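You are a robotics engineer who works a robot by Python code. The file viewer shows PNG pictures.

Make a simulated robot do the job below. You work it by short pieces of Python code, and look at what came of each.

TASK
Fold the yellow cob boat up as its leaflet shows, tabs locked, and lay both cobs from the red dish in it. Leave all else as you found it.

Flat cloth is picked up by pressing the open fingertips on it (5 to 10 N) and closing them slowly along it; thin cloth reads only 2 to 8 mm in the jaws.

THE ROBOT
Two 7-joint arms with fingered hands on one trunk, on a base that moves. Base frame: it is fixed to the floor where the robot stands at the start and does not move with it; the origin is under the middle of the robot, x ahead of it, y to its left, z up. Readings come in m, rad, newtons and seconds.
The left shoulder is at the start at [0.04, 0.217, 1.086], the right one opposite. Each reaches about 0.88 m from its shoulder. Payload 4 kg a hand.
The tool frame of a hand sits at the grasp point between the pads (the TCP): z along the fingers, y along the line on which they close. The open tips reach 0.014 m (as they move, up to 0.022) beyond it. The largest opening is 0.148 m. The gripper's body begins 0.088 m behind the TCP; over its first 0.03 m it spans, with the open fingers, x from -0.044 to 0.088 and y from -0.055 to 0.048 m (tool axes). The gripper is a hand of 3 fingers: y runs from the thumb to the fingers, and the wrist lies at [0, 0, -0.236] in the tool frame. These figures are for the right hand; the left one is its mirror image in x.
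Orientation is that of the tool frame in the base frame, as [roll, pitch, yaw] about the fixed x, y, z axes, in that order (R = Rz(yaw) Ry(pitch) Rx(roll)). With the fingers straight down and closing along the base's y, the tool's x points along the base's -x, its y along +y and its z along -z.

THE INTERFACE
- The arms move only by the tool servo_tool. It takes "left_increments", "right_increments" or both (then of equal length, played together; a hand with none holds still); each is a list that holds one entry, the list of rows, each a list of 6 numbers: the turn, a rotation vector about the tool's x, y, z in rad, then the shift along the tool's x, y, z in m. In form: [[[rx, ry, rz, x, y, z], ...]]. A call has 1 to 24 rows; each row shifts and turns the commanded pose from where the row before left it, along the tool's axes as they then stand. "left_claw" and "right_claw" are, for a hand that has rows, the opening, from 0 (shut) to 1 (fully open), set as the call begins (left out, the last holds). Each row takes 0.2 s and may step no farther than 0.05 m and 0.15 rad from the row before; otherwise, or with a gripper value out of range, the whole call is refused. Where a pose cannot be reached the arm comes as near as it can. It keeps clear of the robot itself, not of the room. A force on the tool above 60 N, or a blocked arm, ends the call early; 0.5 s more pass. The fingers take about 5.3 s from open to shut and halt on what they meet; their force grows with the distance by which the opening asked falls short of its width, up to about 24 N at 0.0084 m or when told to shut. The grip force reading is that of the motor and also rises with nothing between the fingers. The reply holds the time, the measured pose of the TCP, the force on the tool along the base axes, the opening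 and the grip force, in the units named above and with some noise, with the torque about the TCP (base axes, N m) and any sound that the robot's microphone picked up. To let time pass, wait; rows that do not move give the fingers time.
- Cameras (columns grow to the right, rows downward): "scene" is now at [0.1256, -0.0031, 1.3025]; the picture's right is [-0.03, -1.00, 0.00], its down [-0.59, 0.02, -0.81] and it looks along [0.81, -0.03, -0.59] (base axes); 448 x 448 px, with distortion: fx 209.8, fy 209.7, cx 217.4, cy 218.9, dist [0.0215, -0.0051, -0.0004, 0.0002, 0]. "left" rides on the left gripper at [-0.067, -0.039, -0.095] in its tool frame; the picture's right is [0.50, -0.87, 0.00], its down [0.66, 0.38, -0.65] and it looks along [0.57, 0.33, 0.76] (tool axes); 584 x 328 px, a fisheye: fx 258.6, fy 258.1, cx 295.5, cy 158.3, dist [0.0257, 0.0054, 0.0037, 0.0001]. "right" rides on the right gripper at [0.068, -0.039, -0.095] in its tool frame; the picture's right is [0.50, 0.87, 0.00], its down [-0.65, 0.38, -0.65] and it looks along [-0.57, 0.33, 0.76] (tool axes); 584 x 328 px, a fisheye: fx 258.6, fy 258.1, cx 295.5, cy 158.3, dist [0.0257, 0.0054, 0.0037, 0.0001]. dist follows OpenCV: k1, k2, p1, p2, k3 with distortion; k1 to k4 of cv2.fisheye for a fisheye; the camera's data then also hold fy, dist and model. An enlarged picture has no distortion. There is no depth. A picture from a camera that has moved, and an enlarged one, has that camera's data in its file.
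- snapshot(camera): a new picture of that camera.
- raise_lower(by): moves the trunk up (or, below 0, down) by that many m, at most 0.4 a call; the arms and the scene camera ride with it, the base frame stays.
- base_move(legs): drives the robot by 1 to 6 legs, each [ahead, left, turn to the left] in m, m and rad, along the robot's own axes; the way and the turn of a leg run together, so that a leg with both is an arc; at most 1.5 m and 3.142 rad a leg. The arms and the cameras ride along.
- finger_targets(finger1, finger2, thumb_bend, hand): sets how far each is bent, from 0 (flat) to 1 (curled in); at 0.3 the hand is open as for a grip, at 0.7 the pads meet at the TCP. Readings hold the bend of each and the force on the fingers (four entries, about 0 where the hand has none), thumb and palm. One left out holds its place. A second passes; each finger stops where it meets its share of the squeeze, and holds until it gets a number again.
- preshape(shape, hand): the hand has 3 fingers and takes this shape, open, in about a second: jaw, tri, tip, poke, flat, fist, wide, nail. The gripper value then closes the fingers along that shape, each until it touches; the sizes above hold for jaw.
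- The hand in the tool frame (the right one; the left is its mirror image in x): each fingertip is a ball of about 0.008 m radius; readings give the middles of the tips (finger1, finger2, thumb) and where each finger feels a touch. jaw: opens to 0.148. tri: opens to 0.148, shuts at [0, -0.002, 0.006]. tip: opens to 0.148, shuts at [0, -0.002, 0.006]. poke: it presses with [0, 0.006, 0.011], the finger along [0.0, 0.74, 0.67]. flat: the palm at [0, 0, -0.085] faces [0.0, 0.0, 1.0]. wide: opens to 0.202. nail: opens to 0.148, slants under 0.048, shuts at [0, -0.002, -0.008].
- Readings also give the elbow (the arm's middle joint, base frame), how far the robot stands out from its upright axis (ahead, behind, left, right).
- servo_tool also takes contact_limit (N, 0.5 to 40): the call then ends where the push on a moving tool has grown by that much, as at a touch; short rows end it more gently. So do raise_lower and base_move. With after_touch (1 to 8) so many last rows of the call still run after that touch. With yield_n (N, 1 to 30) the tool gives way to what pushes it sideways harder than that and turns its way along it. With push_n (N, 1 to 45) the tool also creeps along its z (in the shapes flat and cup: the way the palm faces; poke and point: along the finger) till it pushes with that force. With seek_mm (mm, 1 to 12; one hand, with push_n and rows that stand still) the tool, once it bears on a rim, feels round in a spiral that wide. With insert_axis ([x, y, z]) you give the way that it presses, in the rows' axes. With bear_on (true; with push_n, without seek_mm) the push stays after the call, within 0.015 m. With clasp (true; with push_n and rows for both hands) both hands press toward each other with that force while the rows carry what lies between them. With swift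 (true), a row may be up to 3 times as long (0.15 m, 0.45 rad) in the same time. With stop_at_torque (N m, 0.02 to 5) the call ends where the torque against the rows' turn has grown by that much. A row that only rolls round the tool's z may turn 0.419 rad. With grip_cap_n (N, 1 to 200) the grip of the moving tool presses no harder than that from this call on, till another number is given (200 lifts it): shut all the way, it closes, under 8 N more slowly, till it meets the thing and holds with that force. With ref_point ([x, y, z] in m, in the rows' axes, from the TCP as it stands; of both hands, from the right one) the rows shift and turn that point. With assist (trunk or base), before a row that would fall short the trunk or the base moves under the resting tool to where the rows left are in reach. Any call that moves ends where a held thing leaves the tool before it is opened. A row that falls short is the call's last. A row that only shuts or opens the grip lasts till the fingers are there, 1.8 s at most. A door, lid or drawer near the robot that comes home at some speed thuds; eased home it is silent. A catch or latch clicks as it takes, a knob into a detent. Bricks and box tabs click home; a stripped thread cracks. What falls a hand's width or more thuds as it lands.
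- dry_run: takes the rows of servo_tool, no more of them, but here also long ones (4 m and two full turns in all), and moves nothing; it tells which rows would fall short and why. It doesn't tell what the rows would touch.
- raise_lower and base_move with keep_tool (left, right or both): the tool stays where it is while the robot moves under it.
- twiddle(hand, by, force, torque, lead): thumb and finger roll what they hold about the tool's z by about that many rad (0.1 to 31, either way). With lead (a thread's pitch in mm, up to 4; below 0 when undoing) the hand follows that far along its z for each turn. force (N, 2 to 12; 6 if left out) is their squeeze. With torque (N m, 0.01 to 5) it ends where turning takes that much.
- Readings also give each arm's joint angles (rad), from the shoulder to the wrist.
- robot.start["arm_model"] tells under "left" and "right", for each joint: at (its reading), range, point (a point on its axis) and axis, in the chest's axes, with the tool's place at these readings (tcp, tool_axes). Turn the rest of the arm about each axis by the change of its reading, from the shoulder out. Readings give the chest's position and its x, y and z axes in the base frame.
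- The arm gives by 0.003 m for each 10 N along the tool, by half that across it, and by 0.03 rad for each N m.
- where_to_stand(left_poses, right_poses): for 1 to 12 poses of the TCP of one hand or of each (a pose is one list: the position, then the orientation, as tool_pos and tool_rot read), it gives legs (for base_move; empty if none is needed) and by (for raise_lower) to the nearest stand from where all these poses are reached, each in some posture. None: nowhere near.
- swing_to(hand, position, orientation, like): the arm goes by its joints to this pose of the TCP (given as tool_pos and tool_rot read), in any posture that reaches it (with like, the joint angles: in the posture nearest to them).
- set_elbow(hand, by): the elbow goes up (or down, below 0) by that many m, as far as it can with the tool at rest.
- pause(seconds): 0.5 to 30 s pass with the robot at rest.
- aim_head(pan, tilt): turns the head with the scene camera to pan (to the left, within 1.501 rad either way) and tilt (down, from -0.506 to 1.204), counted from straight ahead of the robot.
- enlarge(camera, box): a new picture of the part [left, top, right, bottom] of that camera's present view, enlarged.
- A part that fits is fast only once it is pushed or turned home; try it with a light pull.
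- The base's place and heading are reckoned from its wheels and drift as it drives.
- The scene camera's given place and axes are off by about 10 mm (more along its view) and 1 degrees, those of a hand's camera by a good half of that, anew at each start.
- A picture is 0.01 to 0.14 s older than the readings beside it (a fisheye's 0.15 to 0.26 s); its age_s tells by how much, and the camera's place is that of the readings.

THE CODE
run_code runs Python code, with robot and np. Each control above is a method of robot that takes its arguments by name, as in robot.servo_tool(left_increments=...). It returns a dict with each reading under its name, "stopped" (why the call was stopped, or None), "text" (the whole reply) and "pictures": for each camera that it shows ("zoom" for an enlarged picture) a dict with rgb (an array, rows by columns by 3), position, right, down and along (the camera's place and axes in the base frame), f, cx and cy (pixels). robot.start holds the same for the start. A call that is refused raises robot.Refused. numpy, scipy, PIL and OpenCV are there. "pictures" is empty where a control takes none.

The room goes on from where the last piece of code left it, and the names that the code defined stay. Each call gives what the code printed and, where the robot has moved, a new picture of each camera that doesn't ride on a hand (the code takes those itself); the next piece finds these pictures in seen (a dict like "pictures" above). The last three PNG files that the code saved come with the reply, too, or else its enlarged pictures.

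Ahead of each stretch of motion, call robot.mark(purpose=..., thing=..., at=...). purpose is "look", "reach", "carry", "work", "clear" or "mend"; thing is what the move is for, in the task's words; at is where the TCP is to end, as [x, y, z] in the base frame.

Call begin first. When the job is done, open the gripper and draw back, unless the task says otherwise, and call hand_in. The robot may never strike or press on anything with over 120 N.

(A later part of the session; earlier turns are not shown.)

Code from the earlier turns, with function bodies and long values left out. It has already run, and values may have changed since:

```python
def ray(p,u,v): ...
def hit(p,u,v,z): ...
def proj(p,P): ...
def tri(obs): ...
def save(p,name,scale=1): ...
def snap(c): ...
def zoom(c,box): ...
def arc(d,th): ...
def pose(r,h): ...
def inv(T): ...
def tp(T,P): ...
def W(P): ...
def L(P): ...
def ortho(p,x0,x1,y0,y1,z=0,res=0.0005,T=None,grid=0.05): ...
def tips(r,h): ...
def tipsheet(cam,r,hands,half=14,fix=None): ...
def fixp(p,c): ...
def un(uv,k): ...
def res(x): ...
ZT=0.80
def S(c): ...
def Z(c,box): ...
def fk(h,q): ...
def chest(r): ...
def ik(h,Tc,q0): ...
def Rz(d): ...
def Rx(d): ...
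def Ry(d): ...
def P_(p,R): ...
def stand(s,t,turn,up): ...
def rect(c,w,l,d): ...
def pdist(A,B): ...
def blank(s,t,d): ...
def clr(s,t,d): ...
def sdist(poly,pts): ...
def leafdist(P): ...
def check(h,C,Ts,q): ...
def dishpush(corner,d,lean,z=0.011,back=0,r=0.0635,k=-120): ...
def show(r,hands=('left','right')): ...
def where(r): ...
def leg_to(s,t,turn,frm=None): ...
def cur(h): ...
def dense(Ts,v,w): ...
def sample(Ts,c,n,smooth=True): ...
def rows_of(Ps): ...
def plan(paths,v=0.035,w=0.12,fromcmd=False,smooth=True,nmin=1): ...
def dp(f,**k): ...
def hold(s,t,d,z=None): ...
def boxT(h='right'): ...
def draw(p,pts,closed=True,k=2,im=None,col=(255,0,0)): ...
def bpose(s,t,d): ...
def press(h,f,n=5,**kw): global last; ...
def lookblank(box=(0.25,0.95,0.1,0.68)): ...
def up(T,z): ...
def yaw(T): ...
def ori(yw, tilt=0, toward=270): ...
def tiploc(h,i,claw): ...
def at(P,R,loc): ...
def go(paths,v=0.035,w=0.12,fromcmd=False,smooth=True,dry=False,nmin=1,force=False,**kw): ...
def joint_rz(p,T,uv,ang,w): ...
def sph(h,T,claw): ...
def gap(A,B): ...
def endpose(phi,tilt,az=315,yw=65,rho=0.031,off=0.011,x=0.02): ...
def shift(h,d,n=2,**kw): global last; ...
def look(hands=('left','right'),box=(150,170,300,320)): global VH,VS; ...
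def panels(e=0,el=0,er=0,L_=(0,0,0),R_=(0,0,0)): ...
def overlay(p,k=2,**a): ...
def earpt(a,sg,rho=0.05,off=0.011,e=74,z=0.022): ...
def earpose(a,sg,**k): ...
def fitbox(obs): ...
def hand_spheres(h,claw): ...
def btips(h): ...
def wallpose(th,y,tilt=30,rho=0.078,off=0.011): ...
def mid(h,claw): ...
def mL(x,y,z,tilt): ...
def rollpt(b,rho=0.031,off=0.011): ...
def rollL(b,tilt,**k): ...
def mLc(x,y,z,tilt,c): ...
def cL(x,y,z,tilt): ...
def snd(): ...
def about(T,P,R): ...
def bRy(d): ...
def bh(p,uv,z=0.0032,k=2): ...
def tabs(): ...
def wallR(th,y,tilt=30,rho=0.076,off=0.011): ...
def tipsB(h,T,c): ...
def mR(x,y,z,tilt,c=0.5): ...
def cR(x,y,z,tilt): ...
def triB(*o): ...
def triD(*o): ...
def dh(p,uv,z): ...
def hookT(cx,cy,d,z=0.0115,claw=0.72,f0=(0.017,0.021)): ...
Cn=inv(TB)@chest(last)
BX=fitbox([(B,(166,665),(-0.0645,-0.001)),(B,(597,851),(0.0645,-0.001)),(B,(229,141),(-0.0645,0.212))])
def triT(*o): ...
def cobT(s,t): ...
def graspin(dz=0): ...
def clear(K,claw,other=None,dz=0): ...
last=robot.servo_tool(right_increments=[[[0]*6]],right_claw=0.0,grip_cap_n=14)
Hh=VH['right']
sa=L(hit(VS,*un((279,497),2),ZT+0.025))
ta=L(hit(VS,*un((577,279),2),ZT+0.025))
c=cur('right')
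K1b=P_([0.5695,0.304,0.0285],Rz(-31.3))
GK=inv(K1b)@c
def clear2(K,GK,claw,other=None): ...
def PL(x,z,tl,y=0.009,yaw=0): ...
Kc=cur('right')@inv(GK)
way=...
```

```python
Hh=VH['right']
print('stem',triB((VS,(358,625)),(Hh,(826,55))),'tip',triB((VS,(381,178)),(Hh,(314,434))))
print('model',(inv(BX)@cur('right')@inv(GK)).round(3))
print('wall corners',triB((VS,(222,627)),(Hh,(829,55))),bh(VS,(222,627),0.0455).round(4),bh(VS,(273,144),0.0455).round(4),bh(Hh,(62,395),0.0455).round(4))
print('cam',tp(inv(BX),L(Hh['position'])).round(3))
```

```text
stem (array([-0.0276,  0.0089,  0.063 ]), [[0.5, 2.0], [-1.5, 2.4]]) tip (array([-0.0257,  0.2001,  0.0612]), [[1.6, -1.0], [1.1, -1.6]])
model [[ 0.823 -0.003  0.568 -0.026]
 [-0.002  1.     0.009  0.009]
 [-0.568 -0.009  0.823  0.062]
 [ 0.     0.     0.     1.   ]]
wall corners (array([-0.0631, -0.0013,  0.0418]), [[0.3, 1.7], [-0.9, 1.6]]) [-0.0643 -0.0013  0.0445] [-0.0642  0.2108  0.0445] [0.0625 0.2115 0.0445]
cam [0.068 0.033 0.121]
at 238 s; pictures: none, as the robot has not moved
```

```python
go({'right':[PL(-0.0285,0.0325,35)]},v=0.004,fromcmd=True,smooth=False,contact_limit=3.0)
print(btips('right').round(4));print('model',(inv(BX)@cur('right')@inv(GK))[:3,3].round(4))
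look(['right'],box=(290,235,420,365))
```

```text
t 240.4 stopped: None
  extra {'right_touch': [[0.0, 0.0037, 0.0037], None, [-0.0016, -0.045, 0.0043]], "right joints allow a turn about the tool's z of": [1.047, -4.887]}
  right tcp [0.7898 0.1099 0.0531] F [-0.4 -0.2 -1.2] w 0.0481 ff [14.1, 0.0, 0.1, 0.0, 14.1, 0.1] q [ 0.8   1.64 -1.41  2.27 -1.7   0.64  1.95] elb [ 1.13 -0.03  0.39]
    tips [[0.7811, 0.1074, 0.0544], [0.7835, 0.1196, 0.0568], [0.8255, 0.1242, 0.0212]]
    err [ 0.0031 -0.0001  0.0024] [0.0033 0.0114 0.003 ]
[[-0.0473  0.0835  0.0534]
 [-0.0457  0.0958  0.0558]
 [-0.0042  0.1034  0.0202]]
model [-0.025   0.009   0.0357]
at 240 s; pictures: scene, a.png, b.png
```

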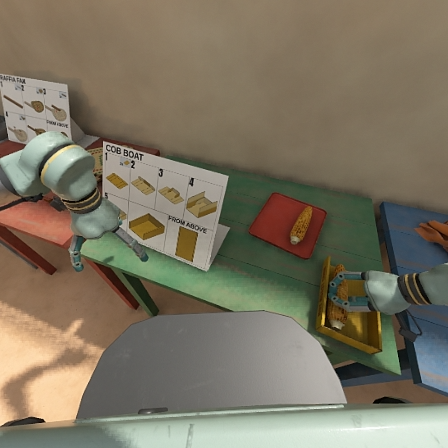

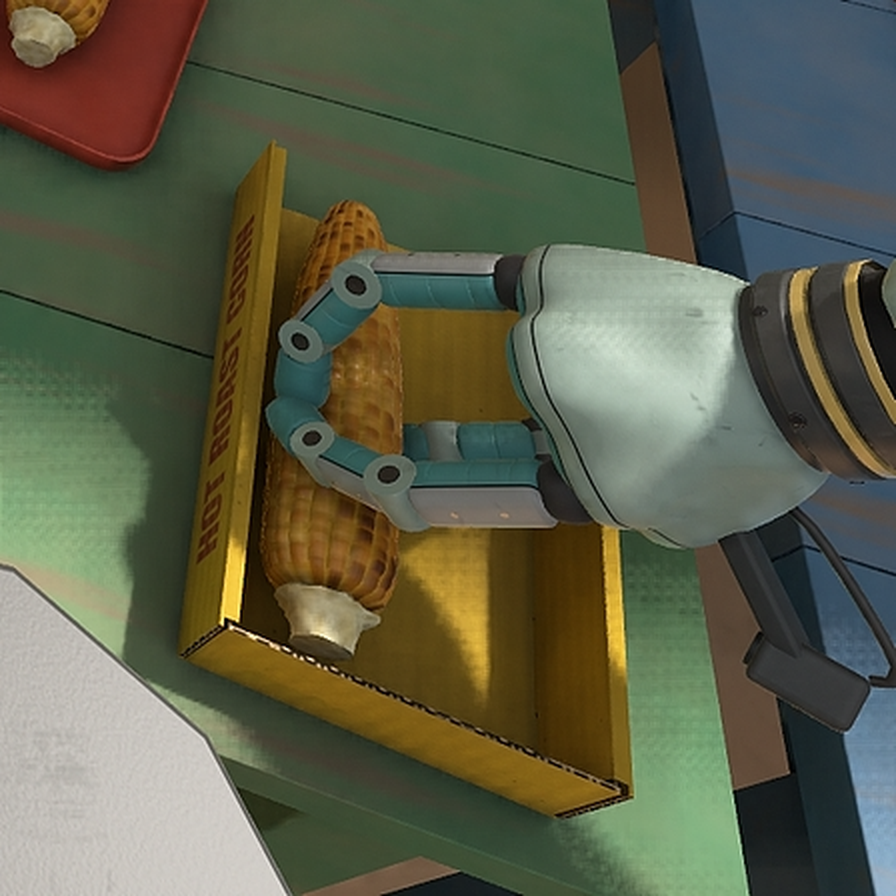

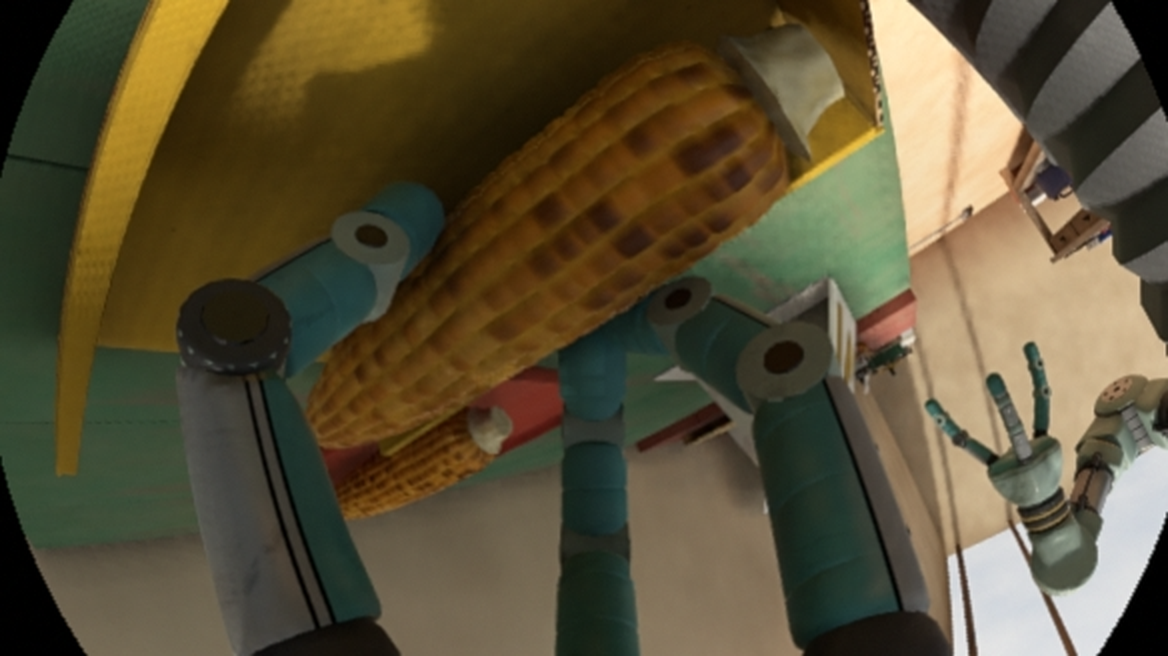

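```python
shift('right',BX[:3,:3]@np.array([-0.003,0,-0.003]),n=2)
robot.mark(purpose='clear',thing='first cob',at=W(cur('right')[:3,3]+[0.01,0,0.06]).tolist())
last=robot.servo_tool(right_increments=[[[0]*6]],right_claw=0.62);show(last,['right']);snd()
print(btips('right').round(4))
look(['right'],box=(290,235,420,365))
```

```text
t 241.2 stopped: None
  extra {'right_touch': [[-0.0006, 0.0049, 0.0041], None, [-0.0024, -0.0438, 0.0053]], "right joints allow a turn about the tool's z of": [1.047, -4.887]}
  right tcp [0.7858 0.1092 0.051 ] F [ 0.7 -0.5 -1.3] w 0.048 ff [15.0, 0.1, 0.0, 0.0, 14.1, 0.1] q [ 0.8   1.62 -1.41  2.27 -1.71  0.64  1.97] elb [ 1.13 -0.03  0.39]
    tips [[0.7771, 0.1067, 0.0523], [0.7795, 0.1189, 0.0548], [0.8214, 0.1235, 0.019]]
t 243.9 stopped: None
  extra {'left_mean force': [-0.1, 0.05, 0.19], 'right_mean force': [0.2, -0.14, 0.72], "right joints allow a turn about the tool's z of": [1.047, -4.887]}
  right tcp [0.7857 0.109  0.0505] F [-0.1 -0.6 -0.6] w 0.0922 ff [0.1, 0.0, 0.0, 0.0, 0.1, 0.0] q [ 0.8   1.62 -1.41  2.27 -1.72  0.64  1.97] elb [ 1.13 -0.03  0.39]
    tips [[0.771, 0.057, 0.0526], [0.7512, 0.1461, 0.0686], [0.8252, 0.1236, 0.0161]]
[]
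[[-0.0538  0.0325  0.0516]
 [-0.0799  0.12    0.0676]
 [-0.0045  0.1028  0.0151]]
at 244 s; pictures: scene, a.png, b.png
```

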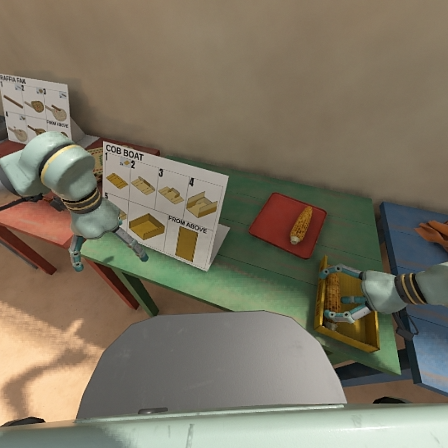

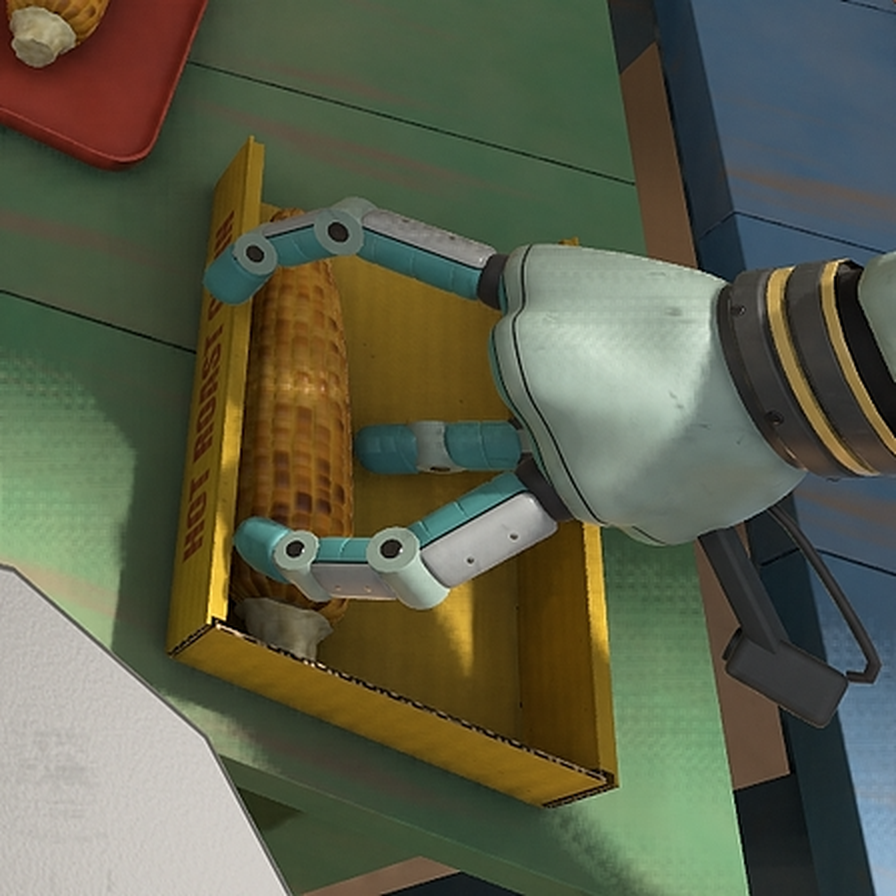

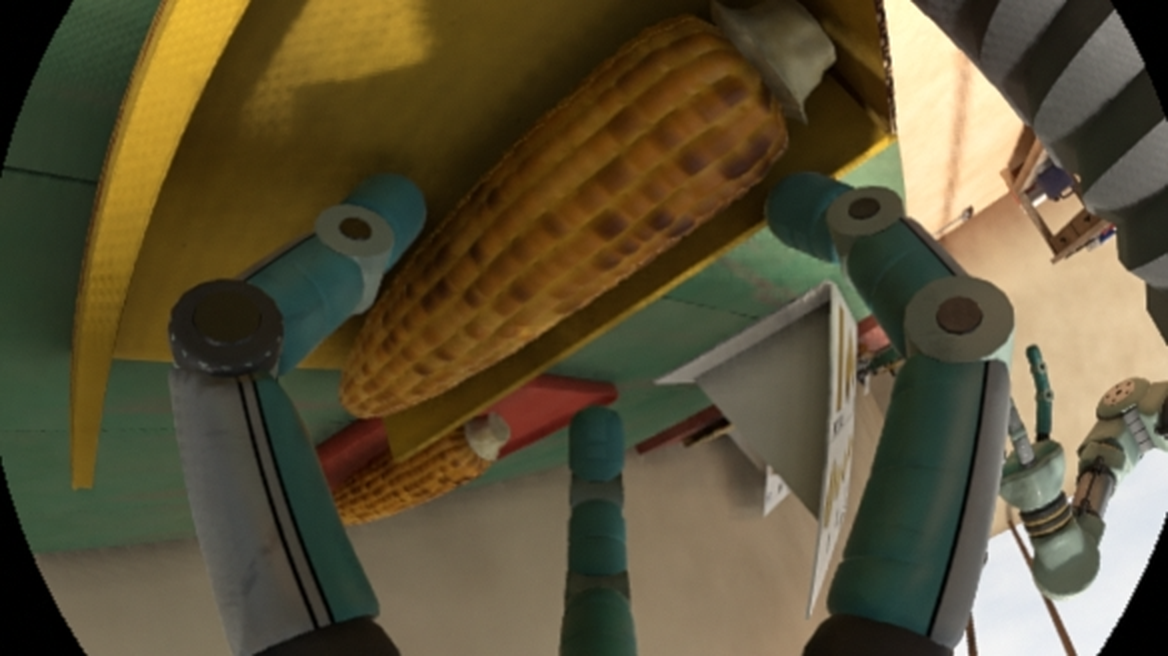

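```python
BX=fitbox([(VS,(168,654),(-0.0645,-0.001)),(VS,(546,807),(0.0645,-0.001)),(VS,(215,186),(-0.0645,0.212))])
cl=0.36;r=0.008+0.074*cl;yg=0.086
K2=P_([0.672,0.2635,0.0285],Rz(-11.4))
G2=K2@at([-0.001,yg,0.004],ori(0),np.array([0,-0.0105,0.006]))
c=cur('right')
way=[P_(c[:3,3]+[0.008,0,0.05],c[:3,:3]),P_([0.745,0.21,0.125],ori(2,15,0)),P_(G2[:3,3]+[0.003,-0.012,0.055],G2[:3,:3]),G2]
robot.mark(purpose='reach',thing='second cob in the red dish',at=W(G2[:3,3]).tolist())
go({'right':way},v=0.026,w=0.08)
print(tp(inv(K2),L(tips(last,'right'))).round(4));snd()
look(['right'],box=(250,180,410,360))
```

```text
box [0.8183 0.0216] -2.789731780110784 0.0005045761100870155
t 247.7 stopped: None
  extra {"right joints allow a turn about the tool's z of": [1.047, -5.411]}
  right tcp [0.6785 0.3504 0.0393] F [ 0.7  0.  -0.3] w 0.0924 ff [0.1, 0.0, 0.1, 0.0, 0.0, 0.1] q [ 1.26  0.74 -1.38  1.34 -2.35  1.8   2.18] elb [0.9  0.17 0.31]
    tips [[0.6423, 0.3104, 0.0344], [0.6615, 0.4011, 0.0334], [0.7312, 0.3388, 0.033]]
    err [0.0008 0.0003 0.0008] [-0.0036 -0.001   0.0029]
[[-0.0384  0.0401  0.0059]
 [-0.0375  0.1328  0.0049]
 [ 0.0432  0.0855  0.0045]]
[]
at 248 s; pictures: scene, a.png, b.png
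```

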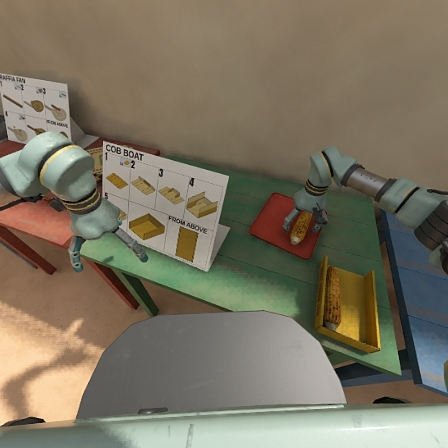

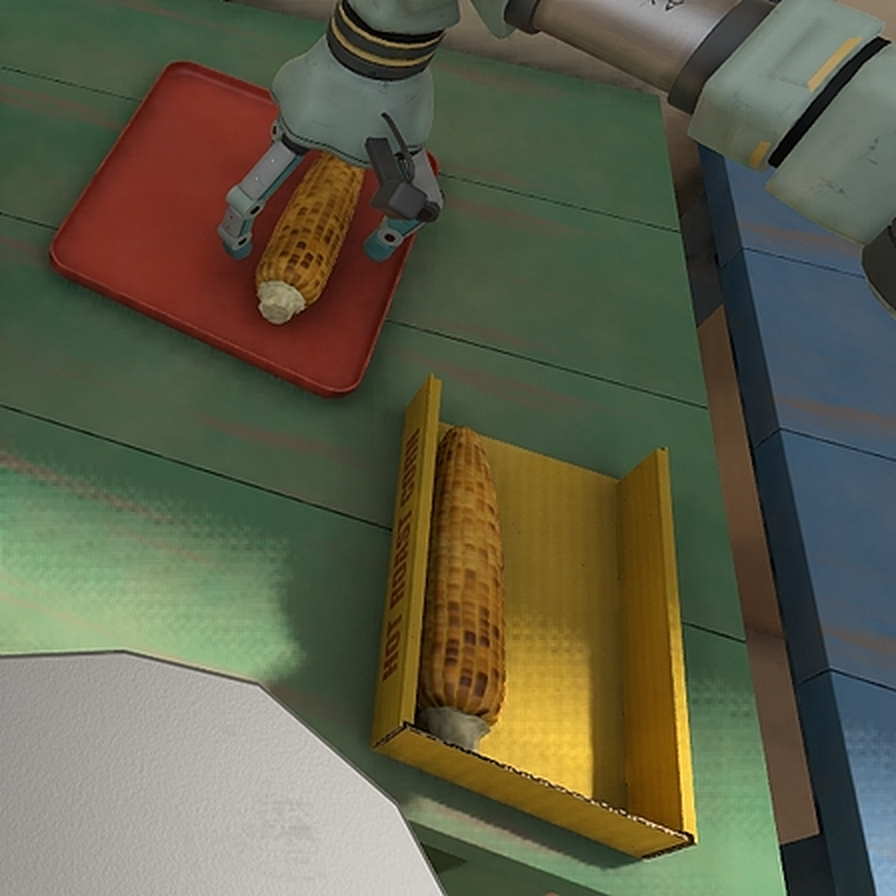

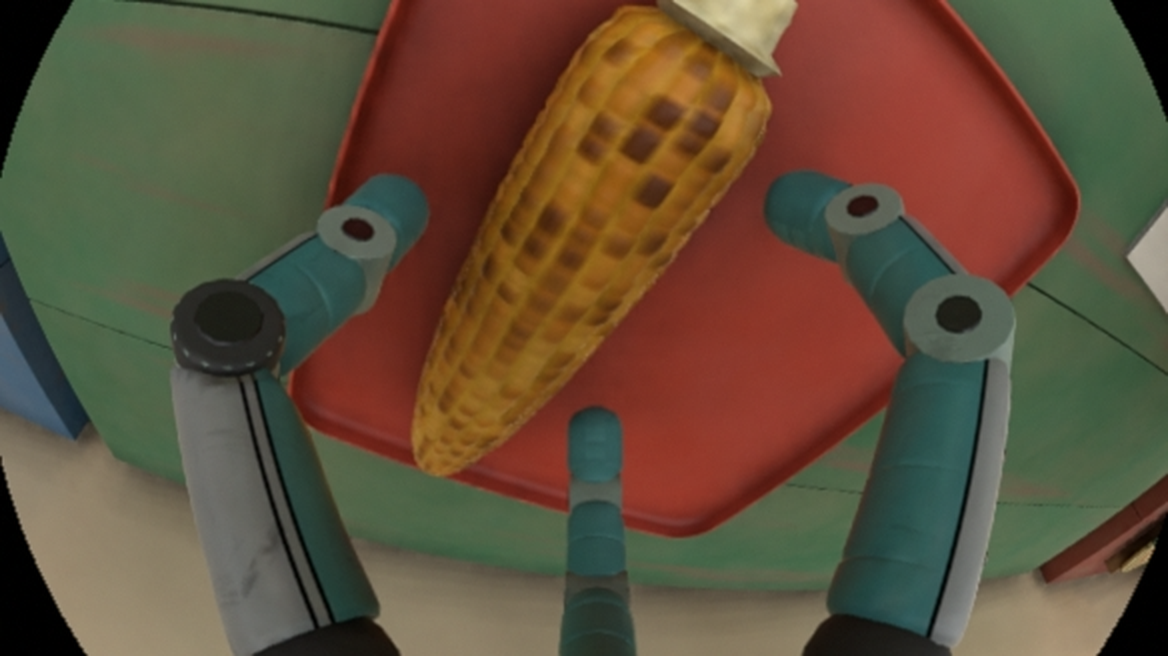

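```python
BX=fitbox([(VS,(372,747),(-0.0645,-0.001)),(VS,(645,859),(0.0645,-0.001)),(VS,(406,409),(-0.0645,0.212))])
for uv in [(505,700),(507,620),(503,540),(492,470),(461,430)]: print('cob1 edge',bh(VS,uv,0.026).round(4))
last=robot.servo_tool(right_increments=[[[0]*6]],right_claw=0.30,grip_cap_n=14);show(last,['right']);print(last['right_finger_force'])
print(tp(inv(K2),L(tips(last,'right'))).round(4))
look(['right'],box=(255,175,355,275))
```

```text
box [0.8183 0.0218] -2.9030424124680745 0.0004445196136264942
cob1 edge [-0.0105  0.0392  0.025 ]
cob1 edge [-0.0107  0.0825  0.025 ]
cob1 edge [-0.014   0.1289  0.025 ]
cob1 edge [-0.0212  0.1719  0.025 ]
cob1 edge [-0.0396  0.1926  0.025 ]
t 249.3 stopped: None
  extra {'left_mean force': [0.0, 0.01, 0.25], 'right_mean force': [0.04, 0.05, 0.63], 'right_touch': [[0.0231, 0.013, 0.0114], [-0.0227, 0.0129, 0.0114], [-0.0003, -0.0309, 0.0068]], "right joints allow a turn about the tool's z of": [1.047, -5.411]}
  right tcp [0.6774 0.3499 0.0397] F [-1.   0.7  2.5] w 0.0527 ff [8.0, 8.5, 0.0, 0.0, 15.0, 0.0] q [ 1.26  0.73 -1.38  1.33 -2.35  1.8   2.18] elb [0.89 0.17 0.31]
    tips [[0.6551, 0.3317, 0.0359], [0.6652, 0.3764, 0.0357], [0.7118, 0.3422, 0.0344]]
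13.9
[[-0.03    0.0635  0.0074]
 [-0.029   0.1093  0.0072]
 [ 0.0234  0.085   0.0059]]
at 249 s; pictures: scene, a.png, b.png
```

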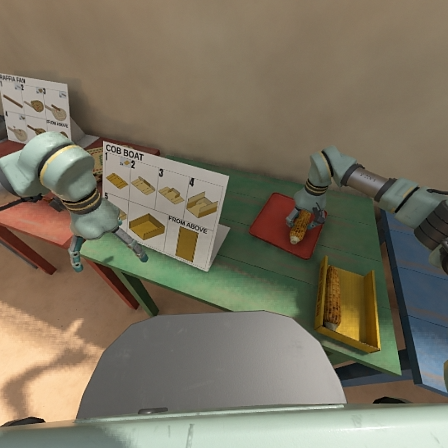

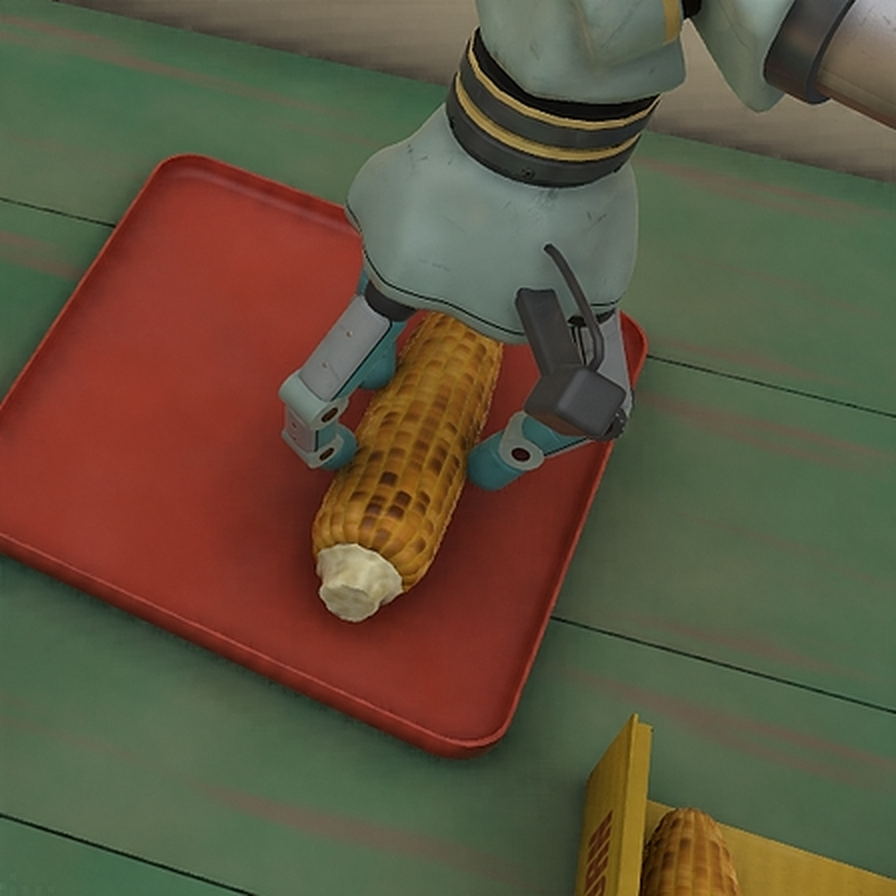

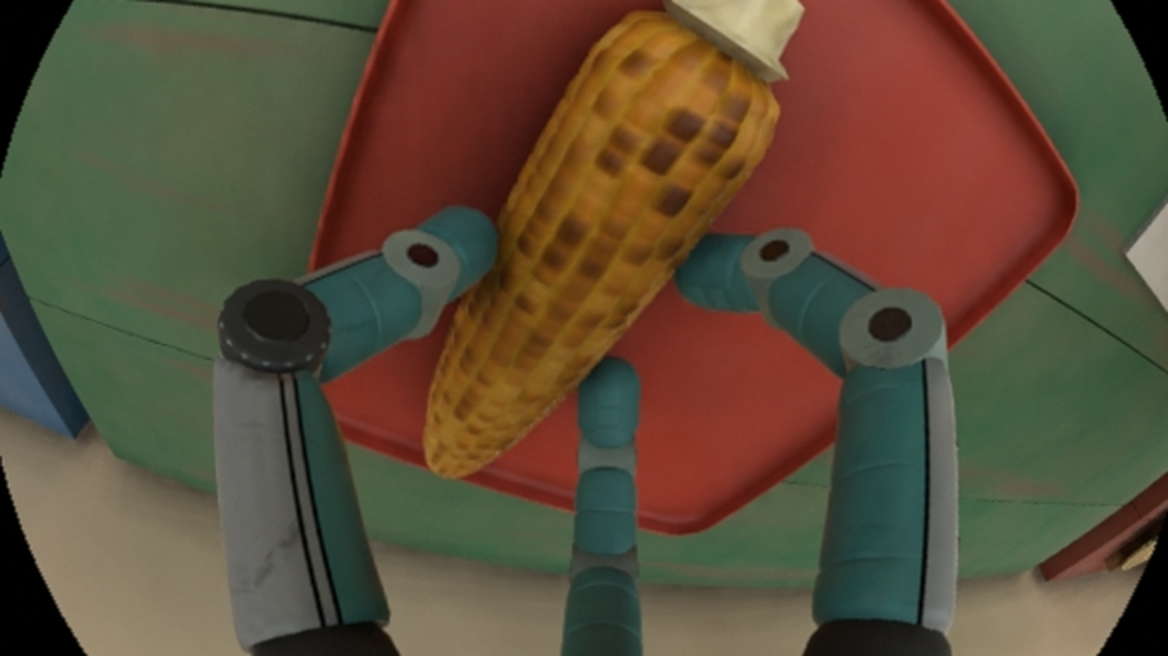

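```python
Hh=VH['right']
sa=L(hit(VS,*un((348,603),2),ZT+0.0285));ta=L(hit(Hh,*un((446,473),2),ZT+0.030));print(sa,ta)
K2b=cobT(sa,ta);K2b[2,3]=0.0285;c=cur('right');GK=inv(K2b)@c;print(tp(inv(K2b),L(tips(last,'right'))).round(4))
robot.mark(purpose='carry',thing='second cob',at=W(tp(BX,np.array([[0.022,0.095,0.05]]))[0]).tolist())
go({'right':[P_(c[:3,3]+[0,0,0.02],c[:3,:3]),P_(c[:3,3]+[0.004,-0.008,0.045],c[:3,:3])]},v=0.009)
print(tp(inv(cur('right')@inv(GK)),L(tips(last,'right'))).round(4))
look(['right'],box=(255,175,355,275))
for tl in (5,0,-5,-10,-15,-20):
  for x in (0.02,0.024,0.028,0.031):
    for z in np.arange(0.025,0.06,0.001):
        K=P_([x,0.009,z],Ry(tl));a=clear2(K,GK,[0.37,0.37,0.35],-0.034);b=clear2(K,GK,0.47,-0.034)
        if min(a.min(),b.min()+0.001)>0: print(tl,x,round(z,3),a,b);break
```

```text
[0.6703 0.2637 0.0285] [0.7026 0.4528 0.03  ]
len 0.19192945000758407 ang -9.706909368372308
[[-0.0264  0.0645  0.0074]
 [-0.024   0.1102  0.0072]
 [ 0.0277  0.0845  0.0059]]
t 251.1 stopped: None
  extra {'right_touch': [[0.022, 0.0101, 0.0117], [-0.0229, 0.0098, 0.012], [0.0003, -0.0331, 0.0063]], "right joints allow a turn about the tool's z of": [1.047, -5.411]}
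  right tcp [0.6816 0.3423 0.0841] F [ 0.9 -0.7 -2.5] w 0.0523 ff [9.1, 8.8, 0.0, 0.0, 17.9, 0.0] q [ 1.34  0.78 -1.39  1.43 -2.34  1.89  2.19] elb [0.91 0.17 0.33]
    tips [[0.6628, 0.3223, 0.0802], [0.6711, 0.3678, 0.0802], [0.7188, 0.3341, 0.0777]]
    err [ 0.0002  0.0004 -0.0006] [0.002 0.002 0.001]
[[-0.0227  0.0634  0.0072]
 [-0.0222  0.1096  0.0073]
 [ 0.0305  0.0845  0.0047]]
5 0.02 0.05 [0.0434 0.0048 0.0437 0.0111] [ 0.041  -0.0004  0.0429  0.0089]
5 0.024 0.05 [0.047  0.0027 0.0437 0.0138] [ 0.0445 -0.0006  0.0429  0.0114]
5 0.028 0.05 [0.0507 0.0007 0.0437 0.0167] [ 0.0481 -0.0006  0.0429  0.0142]
5 0.031 0.05 [0.0534 0.0002 0.0437 0.019 ] [ 0.0508 -0.0004  0.0429  0.0163]
0 0.02 0.047 [0.0397 0.0048 0.043  0.0069] [ 0.0369 -0.0002  0.043   0.0042]
0 0.024 0.047 [0.0434 0.0024 0.043  0.0098] [ 0.0406 -0.0005  0.043   0.007 ]
0 0.028 0.047 [0.047  0.0002 0.043  0.0129] [ 0.0443 -0.0005  0.043   0.0099]
0 0.031 0.048 [0.0502 0.0005 0.044  0.0159] [0.0474 0.0006 0.044  0.0129]
-5 0.02 0.043 [0.0356 0.0042 0.0369 0.0024] [ 0.0328 -0.0009  0.0366 -0.0008]
-5 0.024 0.044 [0.0397 0.0023 0.0379 0.006 ] [ 0.0368 -0.0005  0.0376  0.003 ]
-5 0.028 0.045 [0.0438 0.0006 0.0389 0.0097] [0.0409 0.0005 0.0386 0.0068]
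-5 0.031 0.046 [0.0469 0.0008 0.0399 0.0127] [0.0441 0.0016 0.0396 0.0097]
-10 0.02 0.046 [0.0343 0.0086 0.0376 0.0024] [ 0.0313  0.005   0.0369 -0.0006]
-10 0.024 0.042 [0.0369 0.003  0.0336 0.0026] [ 0.0338  0.0005  0.0329 -0.0004]
-10 0.028 0.042 [0.0408 0.0003 0.0336 0.0054] [0.0376 0.0005 0.0329 0.0028]
-10 0.031 0.043 [0.0439 0.0001 0.0346 0.0082] [0.0408 0.0015 0.0339 0.0059]
-15 0.02 0.049 [0.0332 0.013  0.0383 0.0025] [ 0.0301  0.011   0.0373 -0.0005]
-15 0.024 0.045 [0.0354 0.0074 0.0343 0.0021] [ 0.0326  0.0064  0.0333 -0.0004]
-15 0.028 0.041 [0.0376 0.0018 0.0303 0.0021] [ 0.0348  0.0024  0.0293 -0.0005]
-15 0.031 0.041 [0.0404 0.0005 0.0303 0.0044] [0.0377 0.0024 0.0293 0.0017]
-20 0.02 0.052 [0.0322 0.0177 0.0389 0.0027] [ 0.0292  0.017   0.0376 -0.0003]
-20 0.024 0.048 [0.0338 0.0122 0.0349 0.0017] [ 0.0311  0.0123  0.0336 -0.0007]
-20 0.028 0.045 [0.0359 0.0076 0.0319 0.0024] [ 0.0335  0.0092  0.0306 -0.0004]
-20 0.031 0.041 [0.0368 0.0028 0.0279 0.0018] [ 0.0344  0.0052  0.0266 -0.0008]
at 251 s; pictures: scene, a.png, b.png
```

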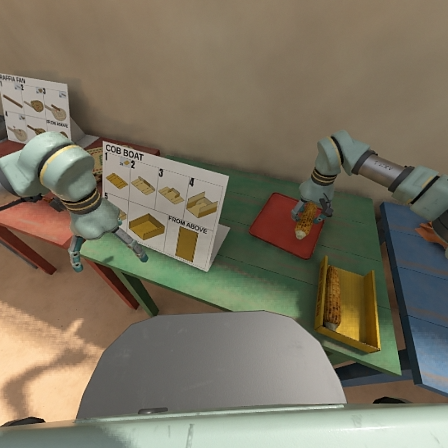

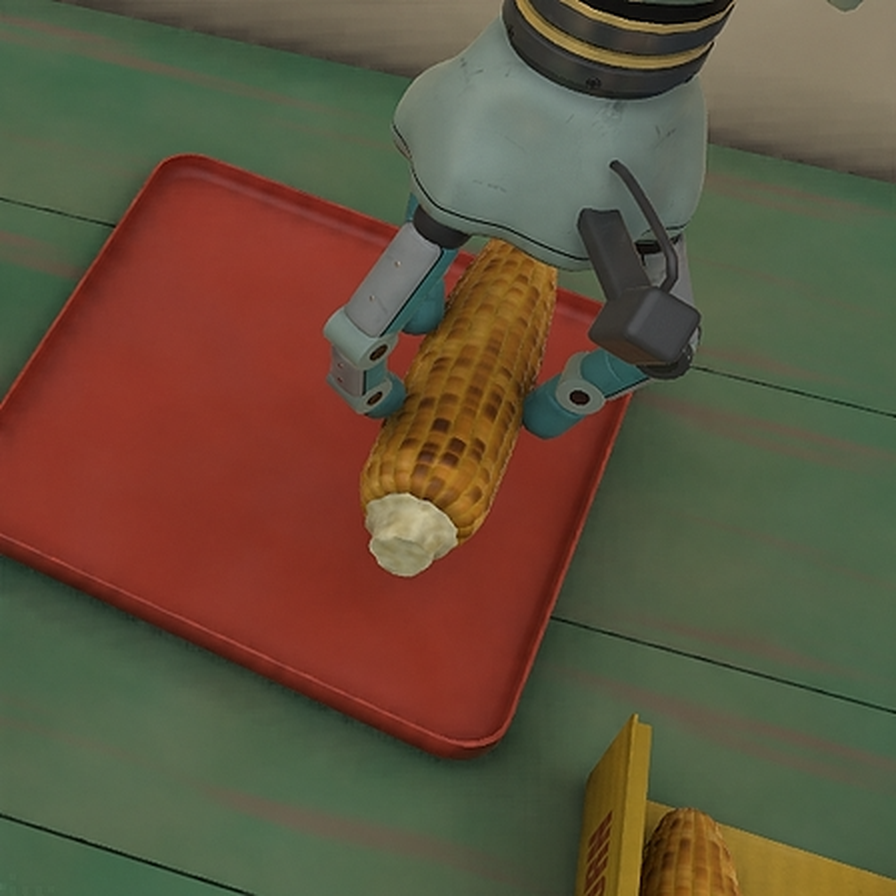

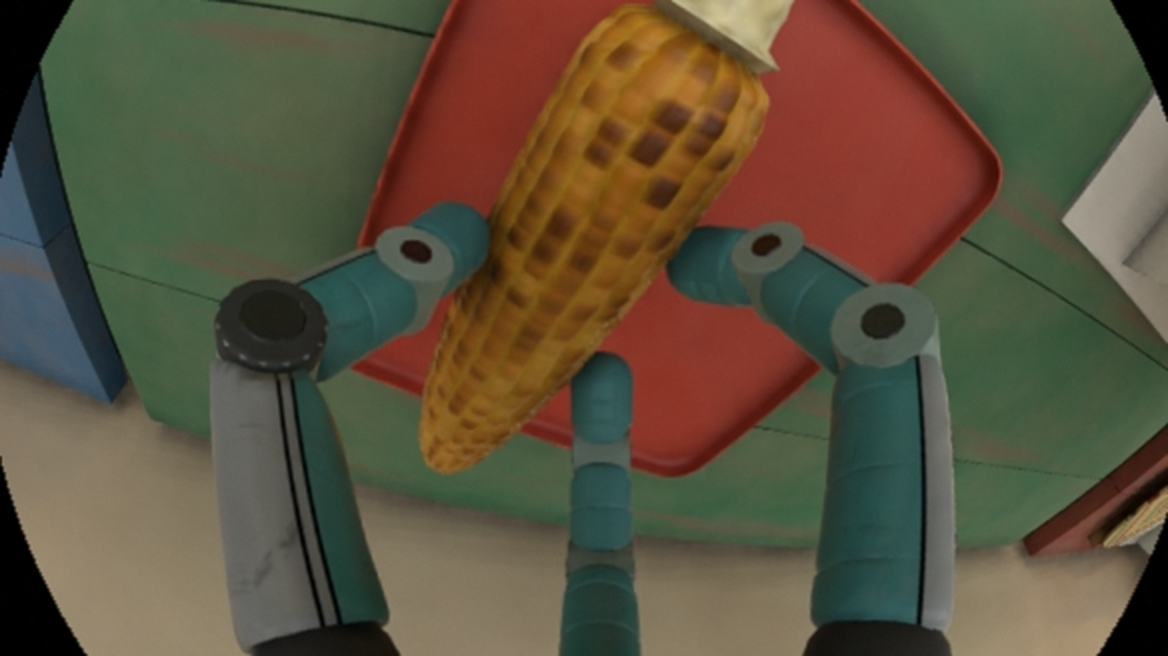

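```python
GK=P_([-0.003,0,0.0005],np.eye(3))@GK
way=[P_([0.695,0.225,0.098],Rz(-9)@Ry(-2))@GK,P_([0.82,0.05,0.10],Rz(-4)@Ry(-10))@GK,PL(0.026,0.085,-12),PL(0.026,0.064,-12)]
check('right',Cn,way,last['right_joint angles'])
go({'right':way},v=0.02,w=0.07,fromcmd=True)
print(btips('right').round(4));snd();print('model',(inv(BX)@cur('right')@inv(GK))[:3,3].round(4))
look(['right'],box=(290,235,420,365))
```

```text
[0.698 0.312 0.109] err 0.0000 [ 1.38  0.84 -1.41  1.57 -2.35  1.97  2.22] reach 0.501 elb [0.93 0.16 0.34] leaf: fore 0.271 up 0.497 hand 0.259
[0.814 0.137 0.11 ] err 0.0001 [ 1.33  1.24 -1.47  2.33 -2.44  2.1   2.43] reach 0.320 elb [1.05 0.08 0.36] leaf: fore 0.364 up 0.560 hand 0.363
[0.836 0.116 0.095] err 0.0000 [ 1.29  1.29 -1.51  2.4  -2.49  2.08  2.44] reach 0.301 elb [1.06 0.07 0.36] leaf: fore 0.382 up 0.561 hand 0.382
[0.836 0.116 0.074] err 0.0000 [ 1.23  1.28 -1.53  2.38 -2.52  2.03  2.47] reach 0.307 elb [1.06 0.07 0.35] leaf: fore 0.378 up 0.561 hand 0.378
t 254.8 stopped: None
  extra {'right_touch': [[0.0225, 0.0101, 0.0121], [-0.0228, 0.0101, 0.012], [0.0, -0.0321, 0.0051]], "right joints allow a turn about the tool's z of": [0.524, -5.76]}
  right tcp [0.8378 0.1156 0.0746] F [-0.3  0.5 -1.6] w 0.0522 ff [8.7, 9.3, 0.1, 0.1, 17.7, 0.0] q [ 1.25  1.29 -1.54  2.4  -2.53  2.04  2.48] elb [1.06 0.07 0.35]
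    tips [[0.8227, 0.0935, 0.0674], [0.8254, 0.1397, 0.0678], [0.8762, 0.112, 0.0763]]
    err [ 0.0014 -0.0006  0.0003] [ 0.0048 -0.0035 -0.0004]
[[0.0007 0.0719 0.0664]
 [0.0011 0.1181 0.0668]
 [0.0532 0.093  0.0753]]
[]
model [0.0276 0.0085 0.0641]
at 255 s; pictures: scene, a.png, b.png
```

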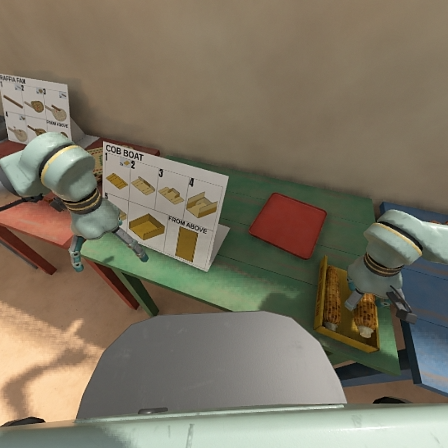

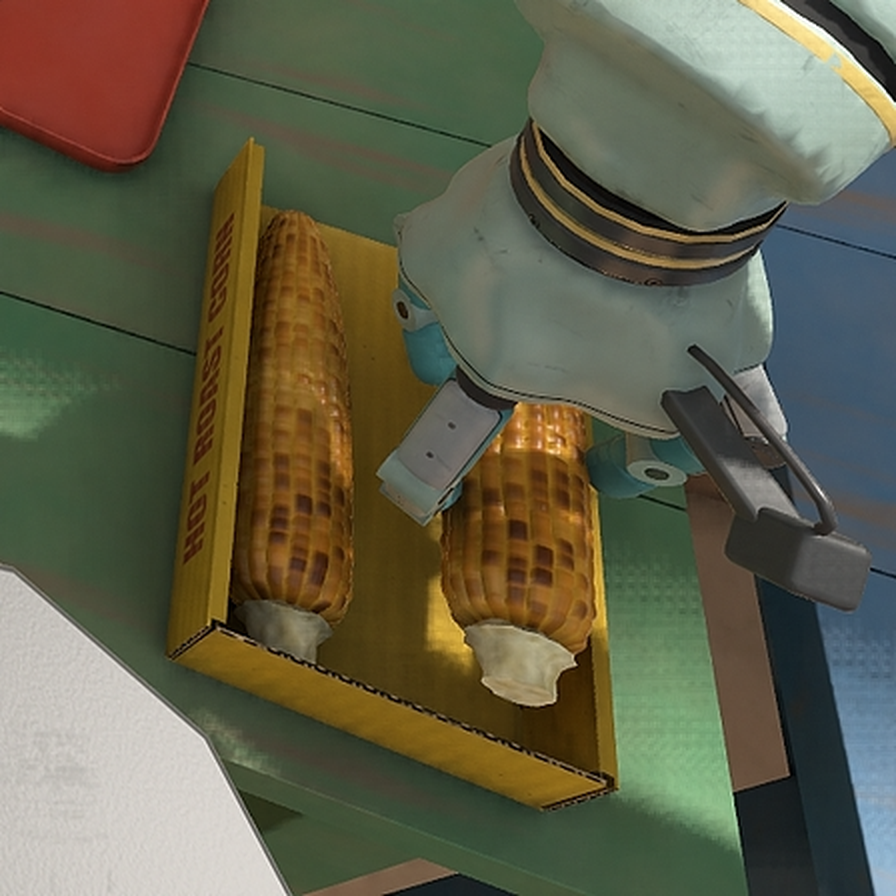

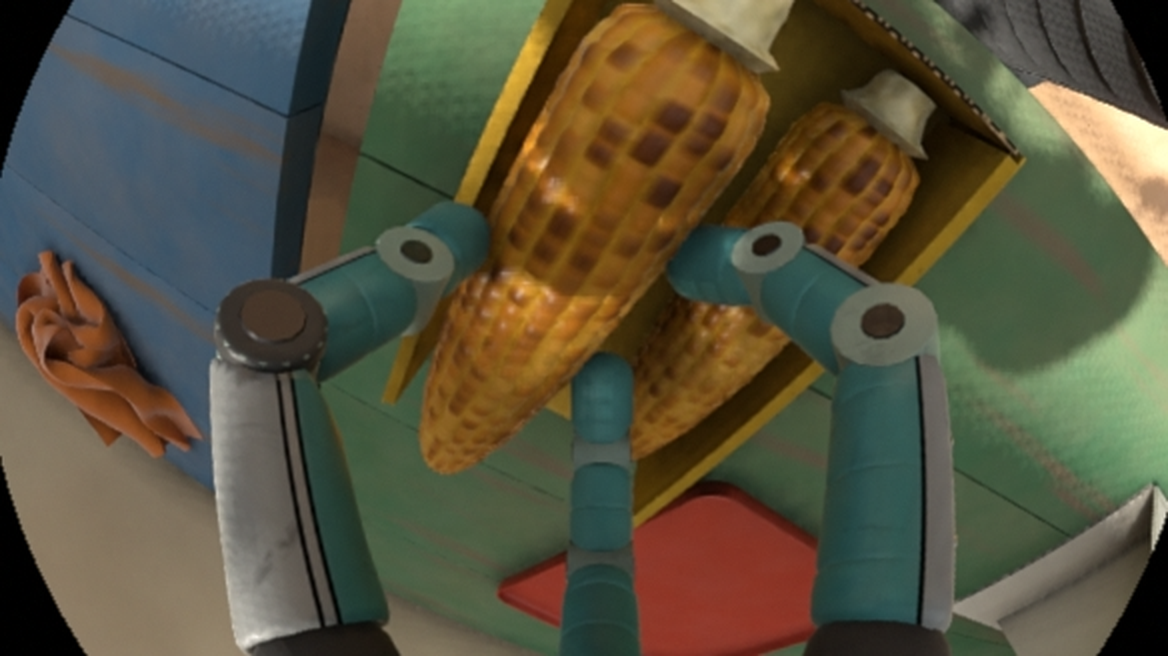

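```python
st=bh(VS,(520,688),0.065);print('stem',st.round(4))
assert 0.004<st[1]<0.016
go({'right':[PL(0.0255,0.0405,-12)]},v=0.004,fromcmd=True,smooth=False,contact_limit=3.0)
print(btips('right').round(4));m=(inv(BX)@cur('right')@inv(GK))[:3,3];print('model',m.round(4))
if m[2]<0.045:
    robot.mark(purpose='clear',thing='second cob',at=W(cur('right')[:3,3]+[0,0,0.08]).tolist())
    last=robot.servo_tool(right_increments=[[[0]*6]],right_claw=0.49);show(last,['right']);snd();print(btips('right').round(4))
look(['right'],box=(290,235,420,365))
```

```text
stem [0.0258 0.01   0.064 ]
t 256.5 stopped: None
  extra {'right_touch': [[0.0225, 0.0094, 0.0122], [-0.0229, 0.0101, 0.0116], [0.0005, -0.0327, 0.0063]], "right joints allow a turn about the tool's z of": [0.524, -5.76]}
  right tcp [0.8374 0.1168 0.0511] F [-0.2  0.1 -2. ] w 0.0522 ff [8.8, 9.2, 0.0, 0.1, 17.7, 0.1] q [ 1.18  1.27 -1.56  2.37 -2.57  1.97  2.51] elb [1.06 0.07 0.34]
    tips [[0.8223, 0.0947, 0.0439], [0.825, 0.1409, 0.0443], [0.8758, 0.1132, 0.0528]]
    err [0.0015 0.0006 0.0003] [ 0.0048 -0.0035 -0.0004]
[[0.0002 0.073  0.0429]
 [0.0007 0.1192 0.0433]
 [0.0527 0.0942 0.0518]]
model [0.0271 0.0097 0.0406]
t 257.6 stopped: None
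  extra {'left_mean force': [0.19, 0.13, -0.1], 'right_mean force': [0.01, -0.03, -0.66], 'right_touch': [[0.0412, 0.0285, 0.0103], None, None], "right joints allow a turn about the tool's z of": [0.524, -5.76]}
  right tcp [0.8362 0.1159 0.0514] F [ 0.1 -0.2 -0.1] w 0.0724 ff [0.3, 0.0, 0.1, 0.0, 0.0, 0.0] q [ 1.18  1.27 -1.56  2.37 -2.57  1.98  2.51] elb [1.06 0.07 0.34]
    tips [[0.8128, 0.0809, 0.0406], [0.8196, 0.1556, 0.0416], [0.8808, 0.1117, 0.0547]]
[]
[[-0.0085  0.0587  0.0396]
 [-0.0055  0.1337  0.0406]
 [ 0.0579  0.0929  0.0537]]
at 258 s; pictures: scene, a.png, b.png
```

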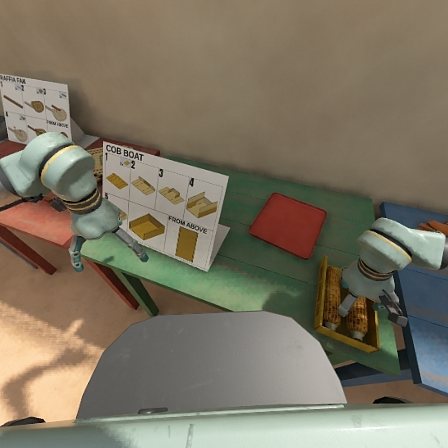

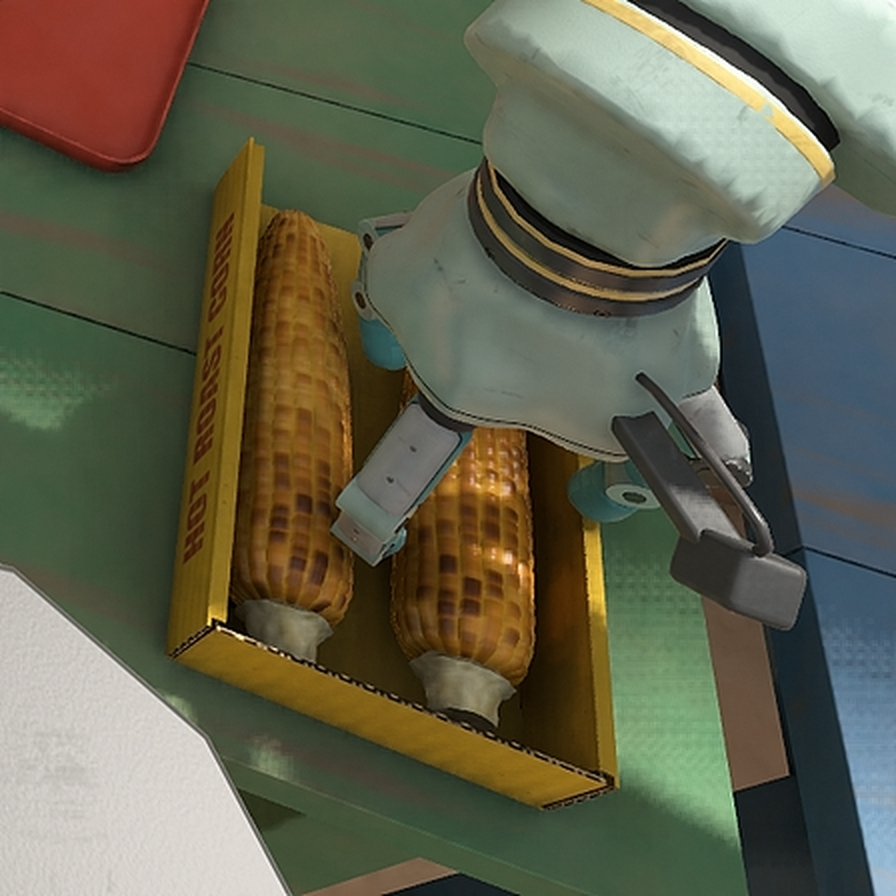

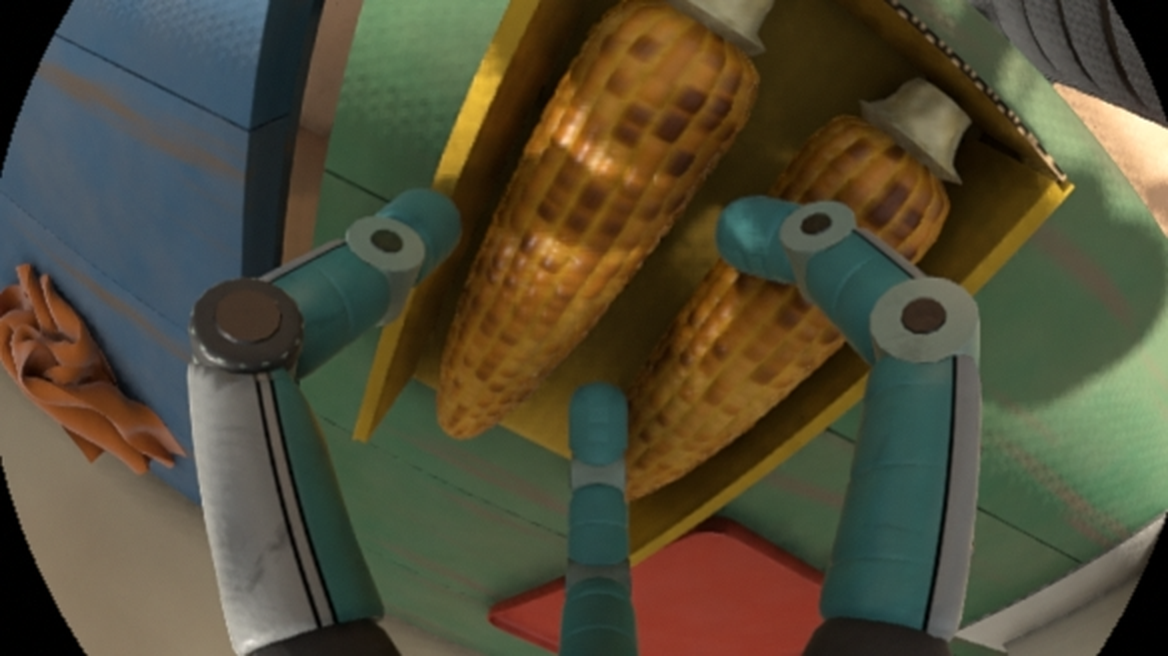

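```python
c=cur('right');Te=P_([0.99,0.10,0.20],ori(-3))
check('right',Cn,[Te],last['right_joint angles'])
robot.mark(purpose='clear',thing='yellow cob boat with both cobs',at=W(Te[:3,3]).tolist())
go({'right':[P_(c[:3,3]+[0.003,0,0.04],c[:3,:3])]},v=0.02,smooth=False)
go({'right':[P_(c[:3,3]+[0.03,0,0.09],ori(-3,8,180)),Te]},v=0.018,fromcmd=True,claw={'right':1.0},nmin=12)
snd()
look(['right'],box=(295,240,415,360))
F=Z('scene',(180,150,400,370));save(F,'c.png',2)
```

```text
[0.99 0.1  0.2 ] err 0.0001 [ 1.39  1.9  -1.28  2.24 -2.11  2.    1.7 ] reach 0.343 elb [ 1.15 -0.13  0.42] leaf: fore 0.599 up 0.561 hand 0.562
t 258.9 stopped: None
  extra {"right joints allow a turn about the tool's z of": [0.873, -5.76]}
  right tcp [0.8395 0.1172 0.0902] F [ 0.3 -0.2  0. ] w 0.073 ff [0.0, 0.0, 0.0, 0.0, 0.0, 0.0] q [ 1.28  1.3  -1.51  2.4  -2.51  2.08  2.44] elb [1.07 0.07 0.36]
    tips [[0.8162, 0.0811, 0.0793], [0.8228, 0.1564, 0.0816], [0.8841, 0.1129, 0.0936]]
    err [ 0.0002  0.0012 -0.0012] [ 0.002 -0.     0.   ]
t 261.8 stopped: None
  extra {"right joints allow a turn about the tool's z of": [1.396, -4.887]}
  right tcp [0.992  0.1018 0.1983] F [ 0.2 -1.2  0.3] w 0.148 ff [0.1, 0.1, 0.0, 0.0, 0.0, 0.0] q [ 1.47  1.9  -1.33  2.23 -2.14  2.05  1.66] elb [ 1.16 -0.13  0.41]
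    tips [[0.9473, 0.033, 0.1928], [0.9542, 0.1744, 0.1923], [1.0736, 0.098, 0.1924]]
    err [ 0.002   0.0018 -0.0017] [-0.0046  0.008  -0.0025]
[]
at 262 s; pictures: scene, a.png, b.png, c.png
```

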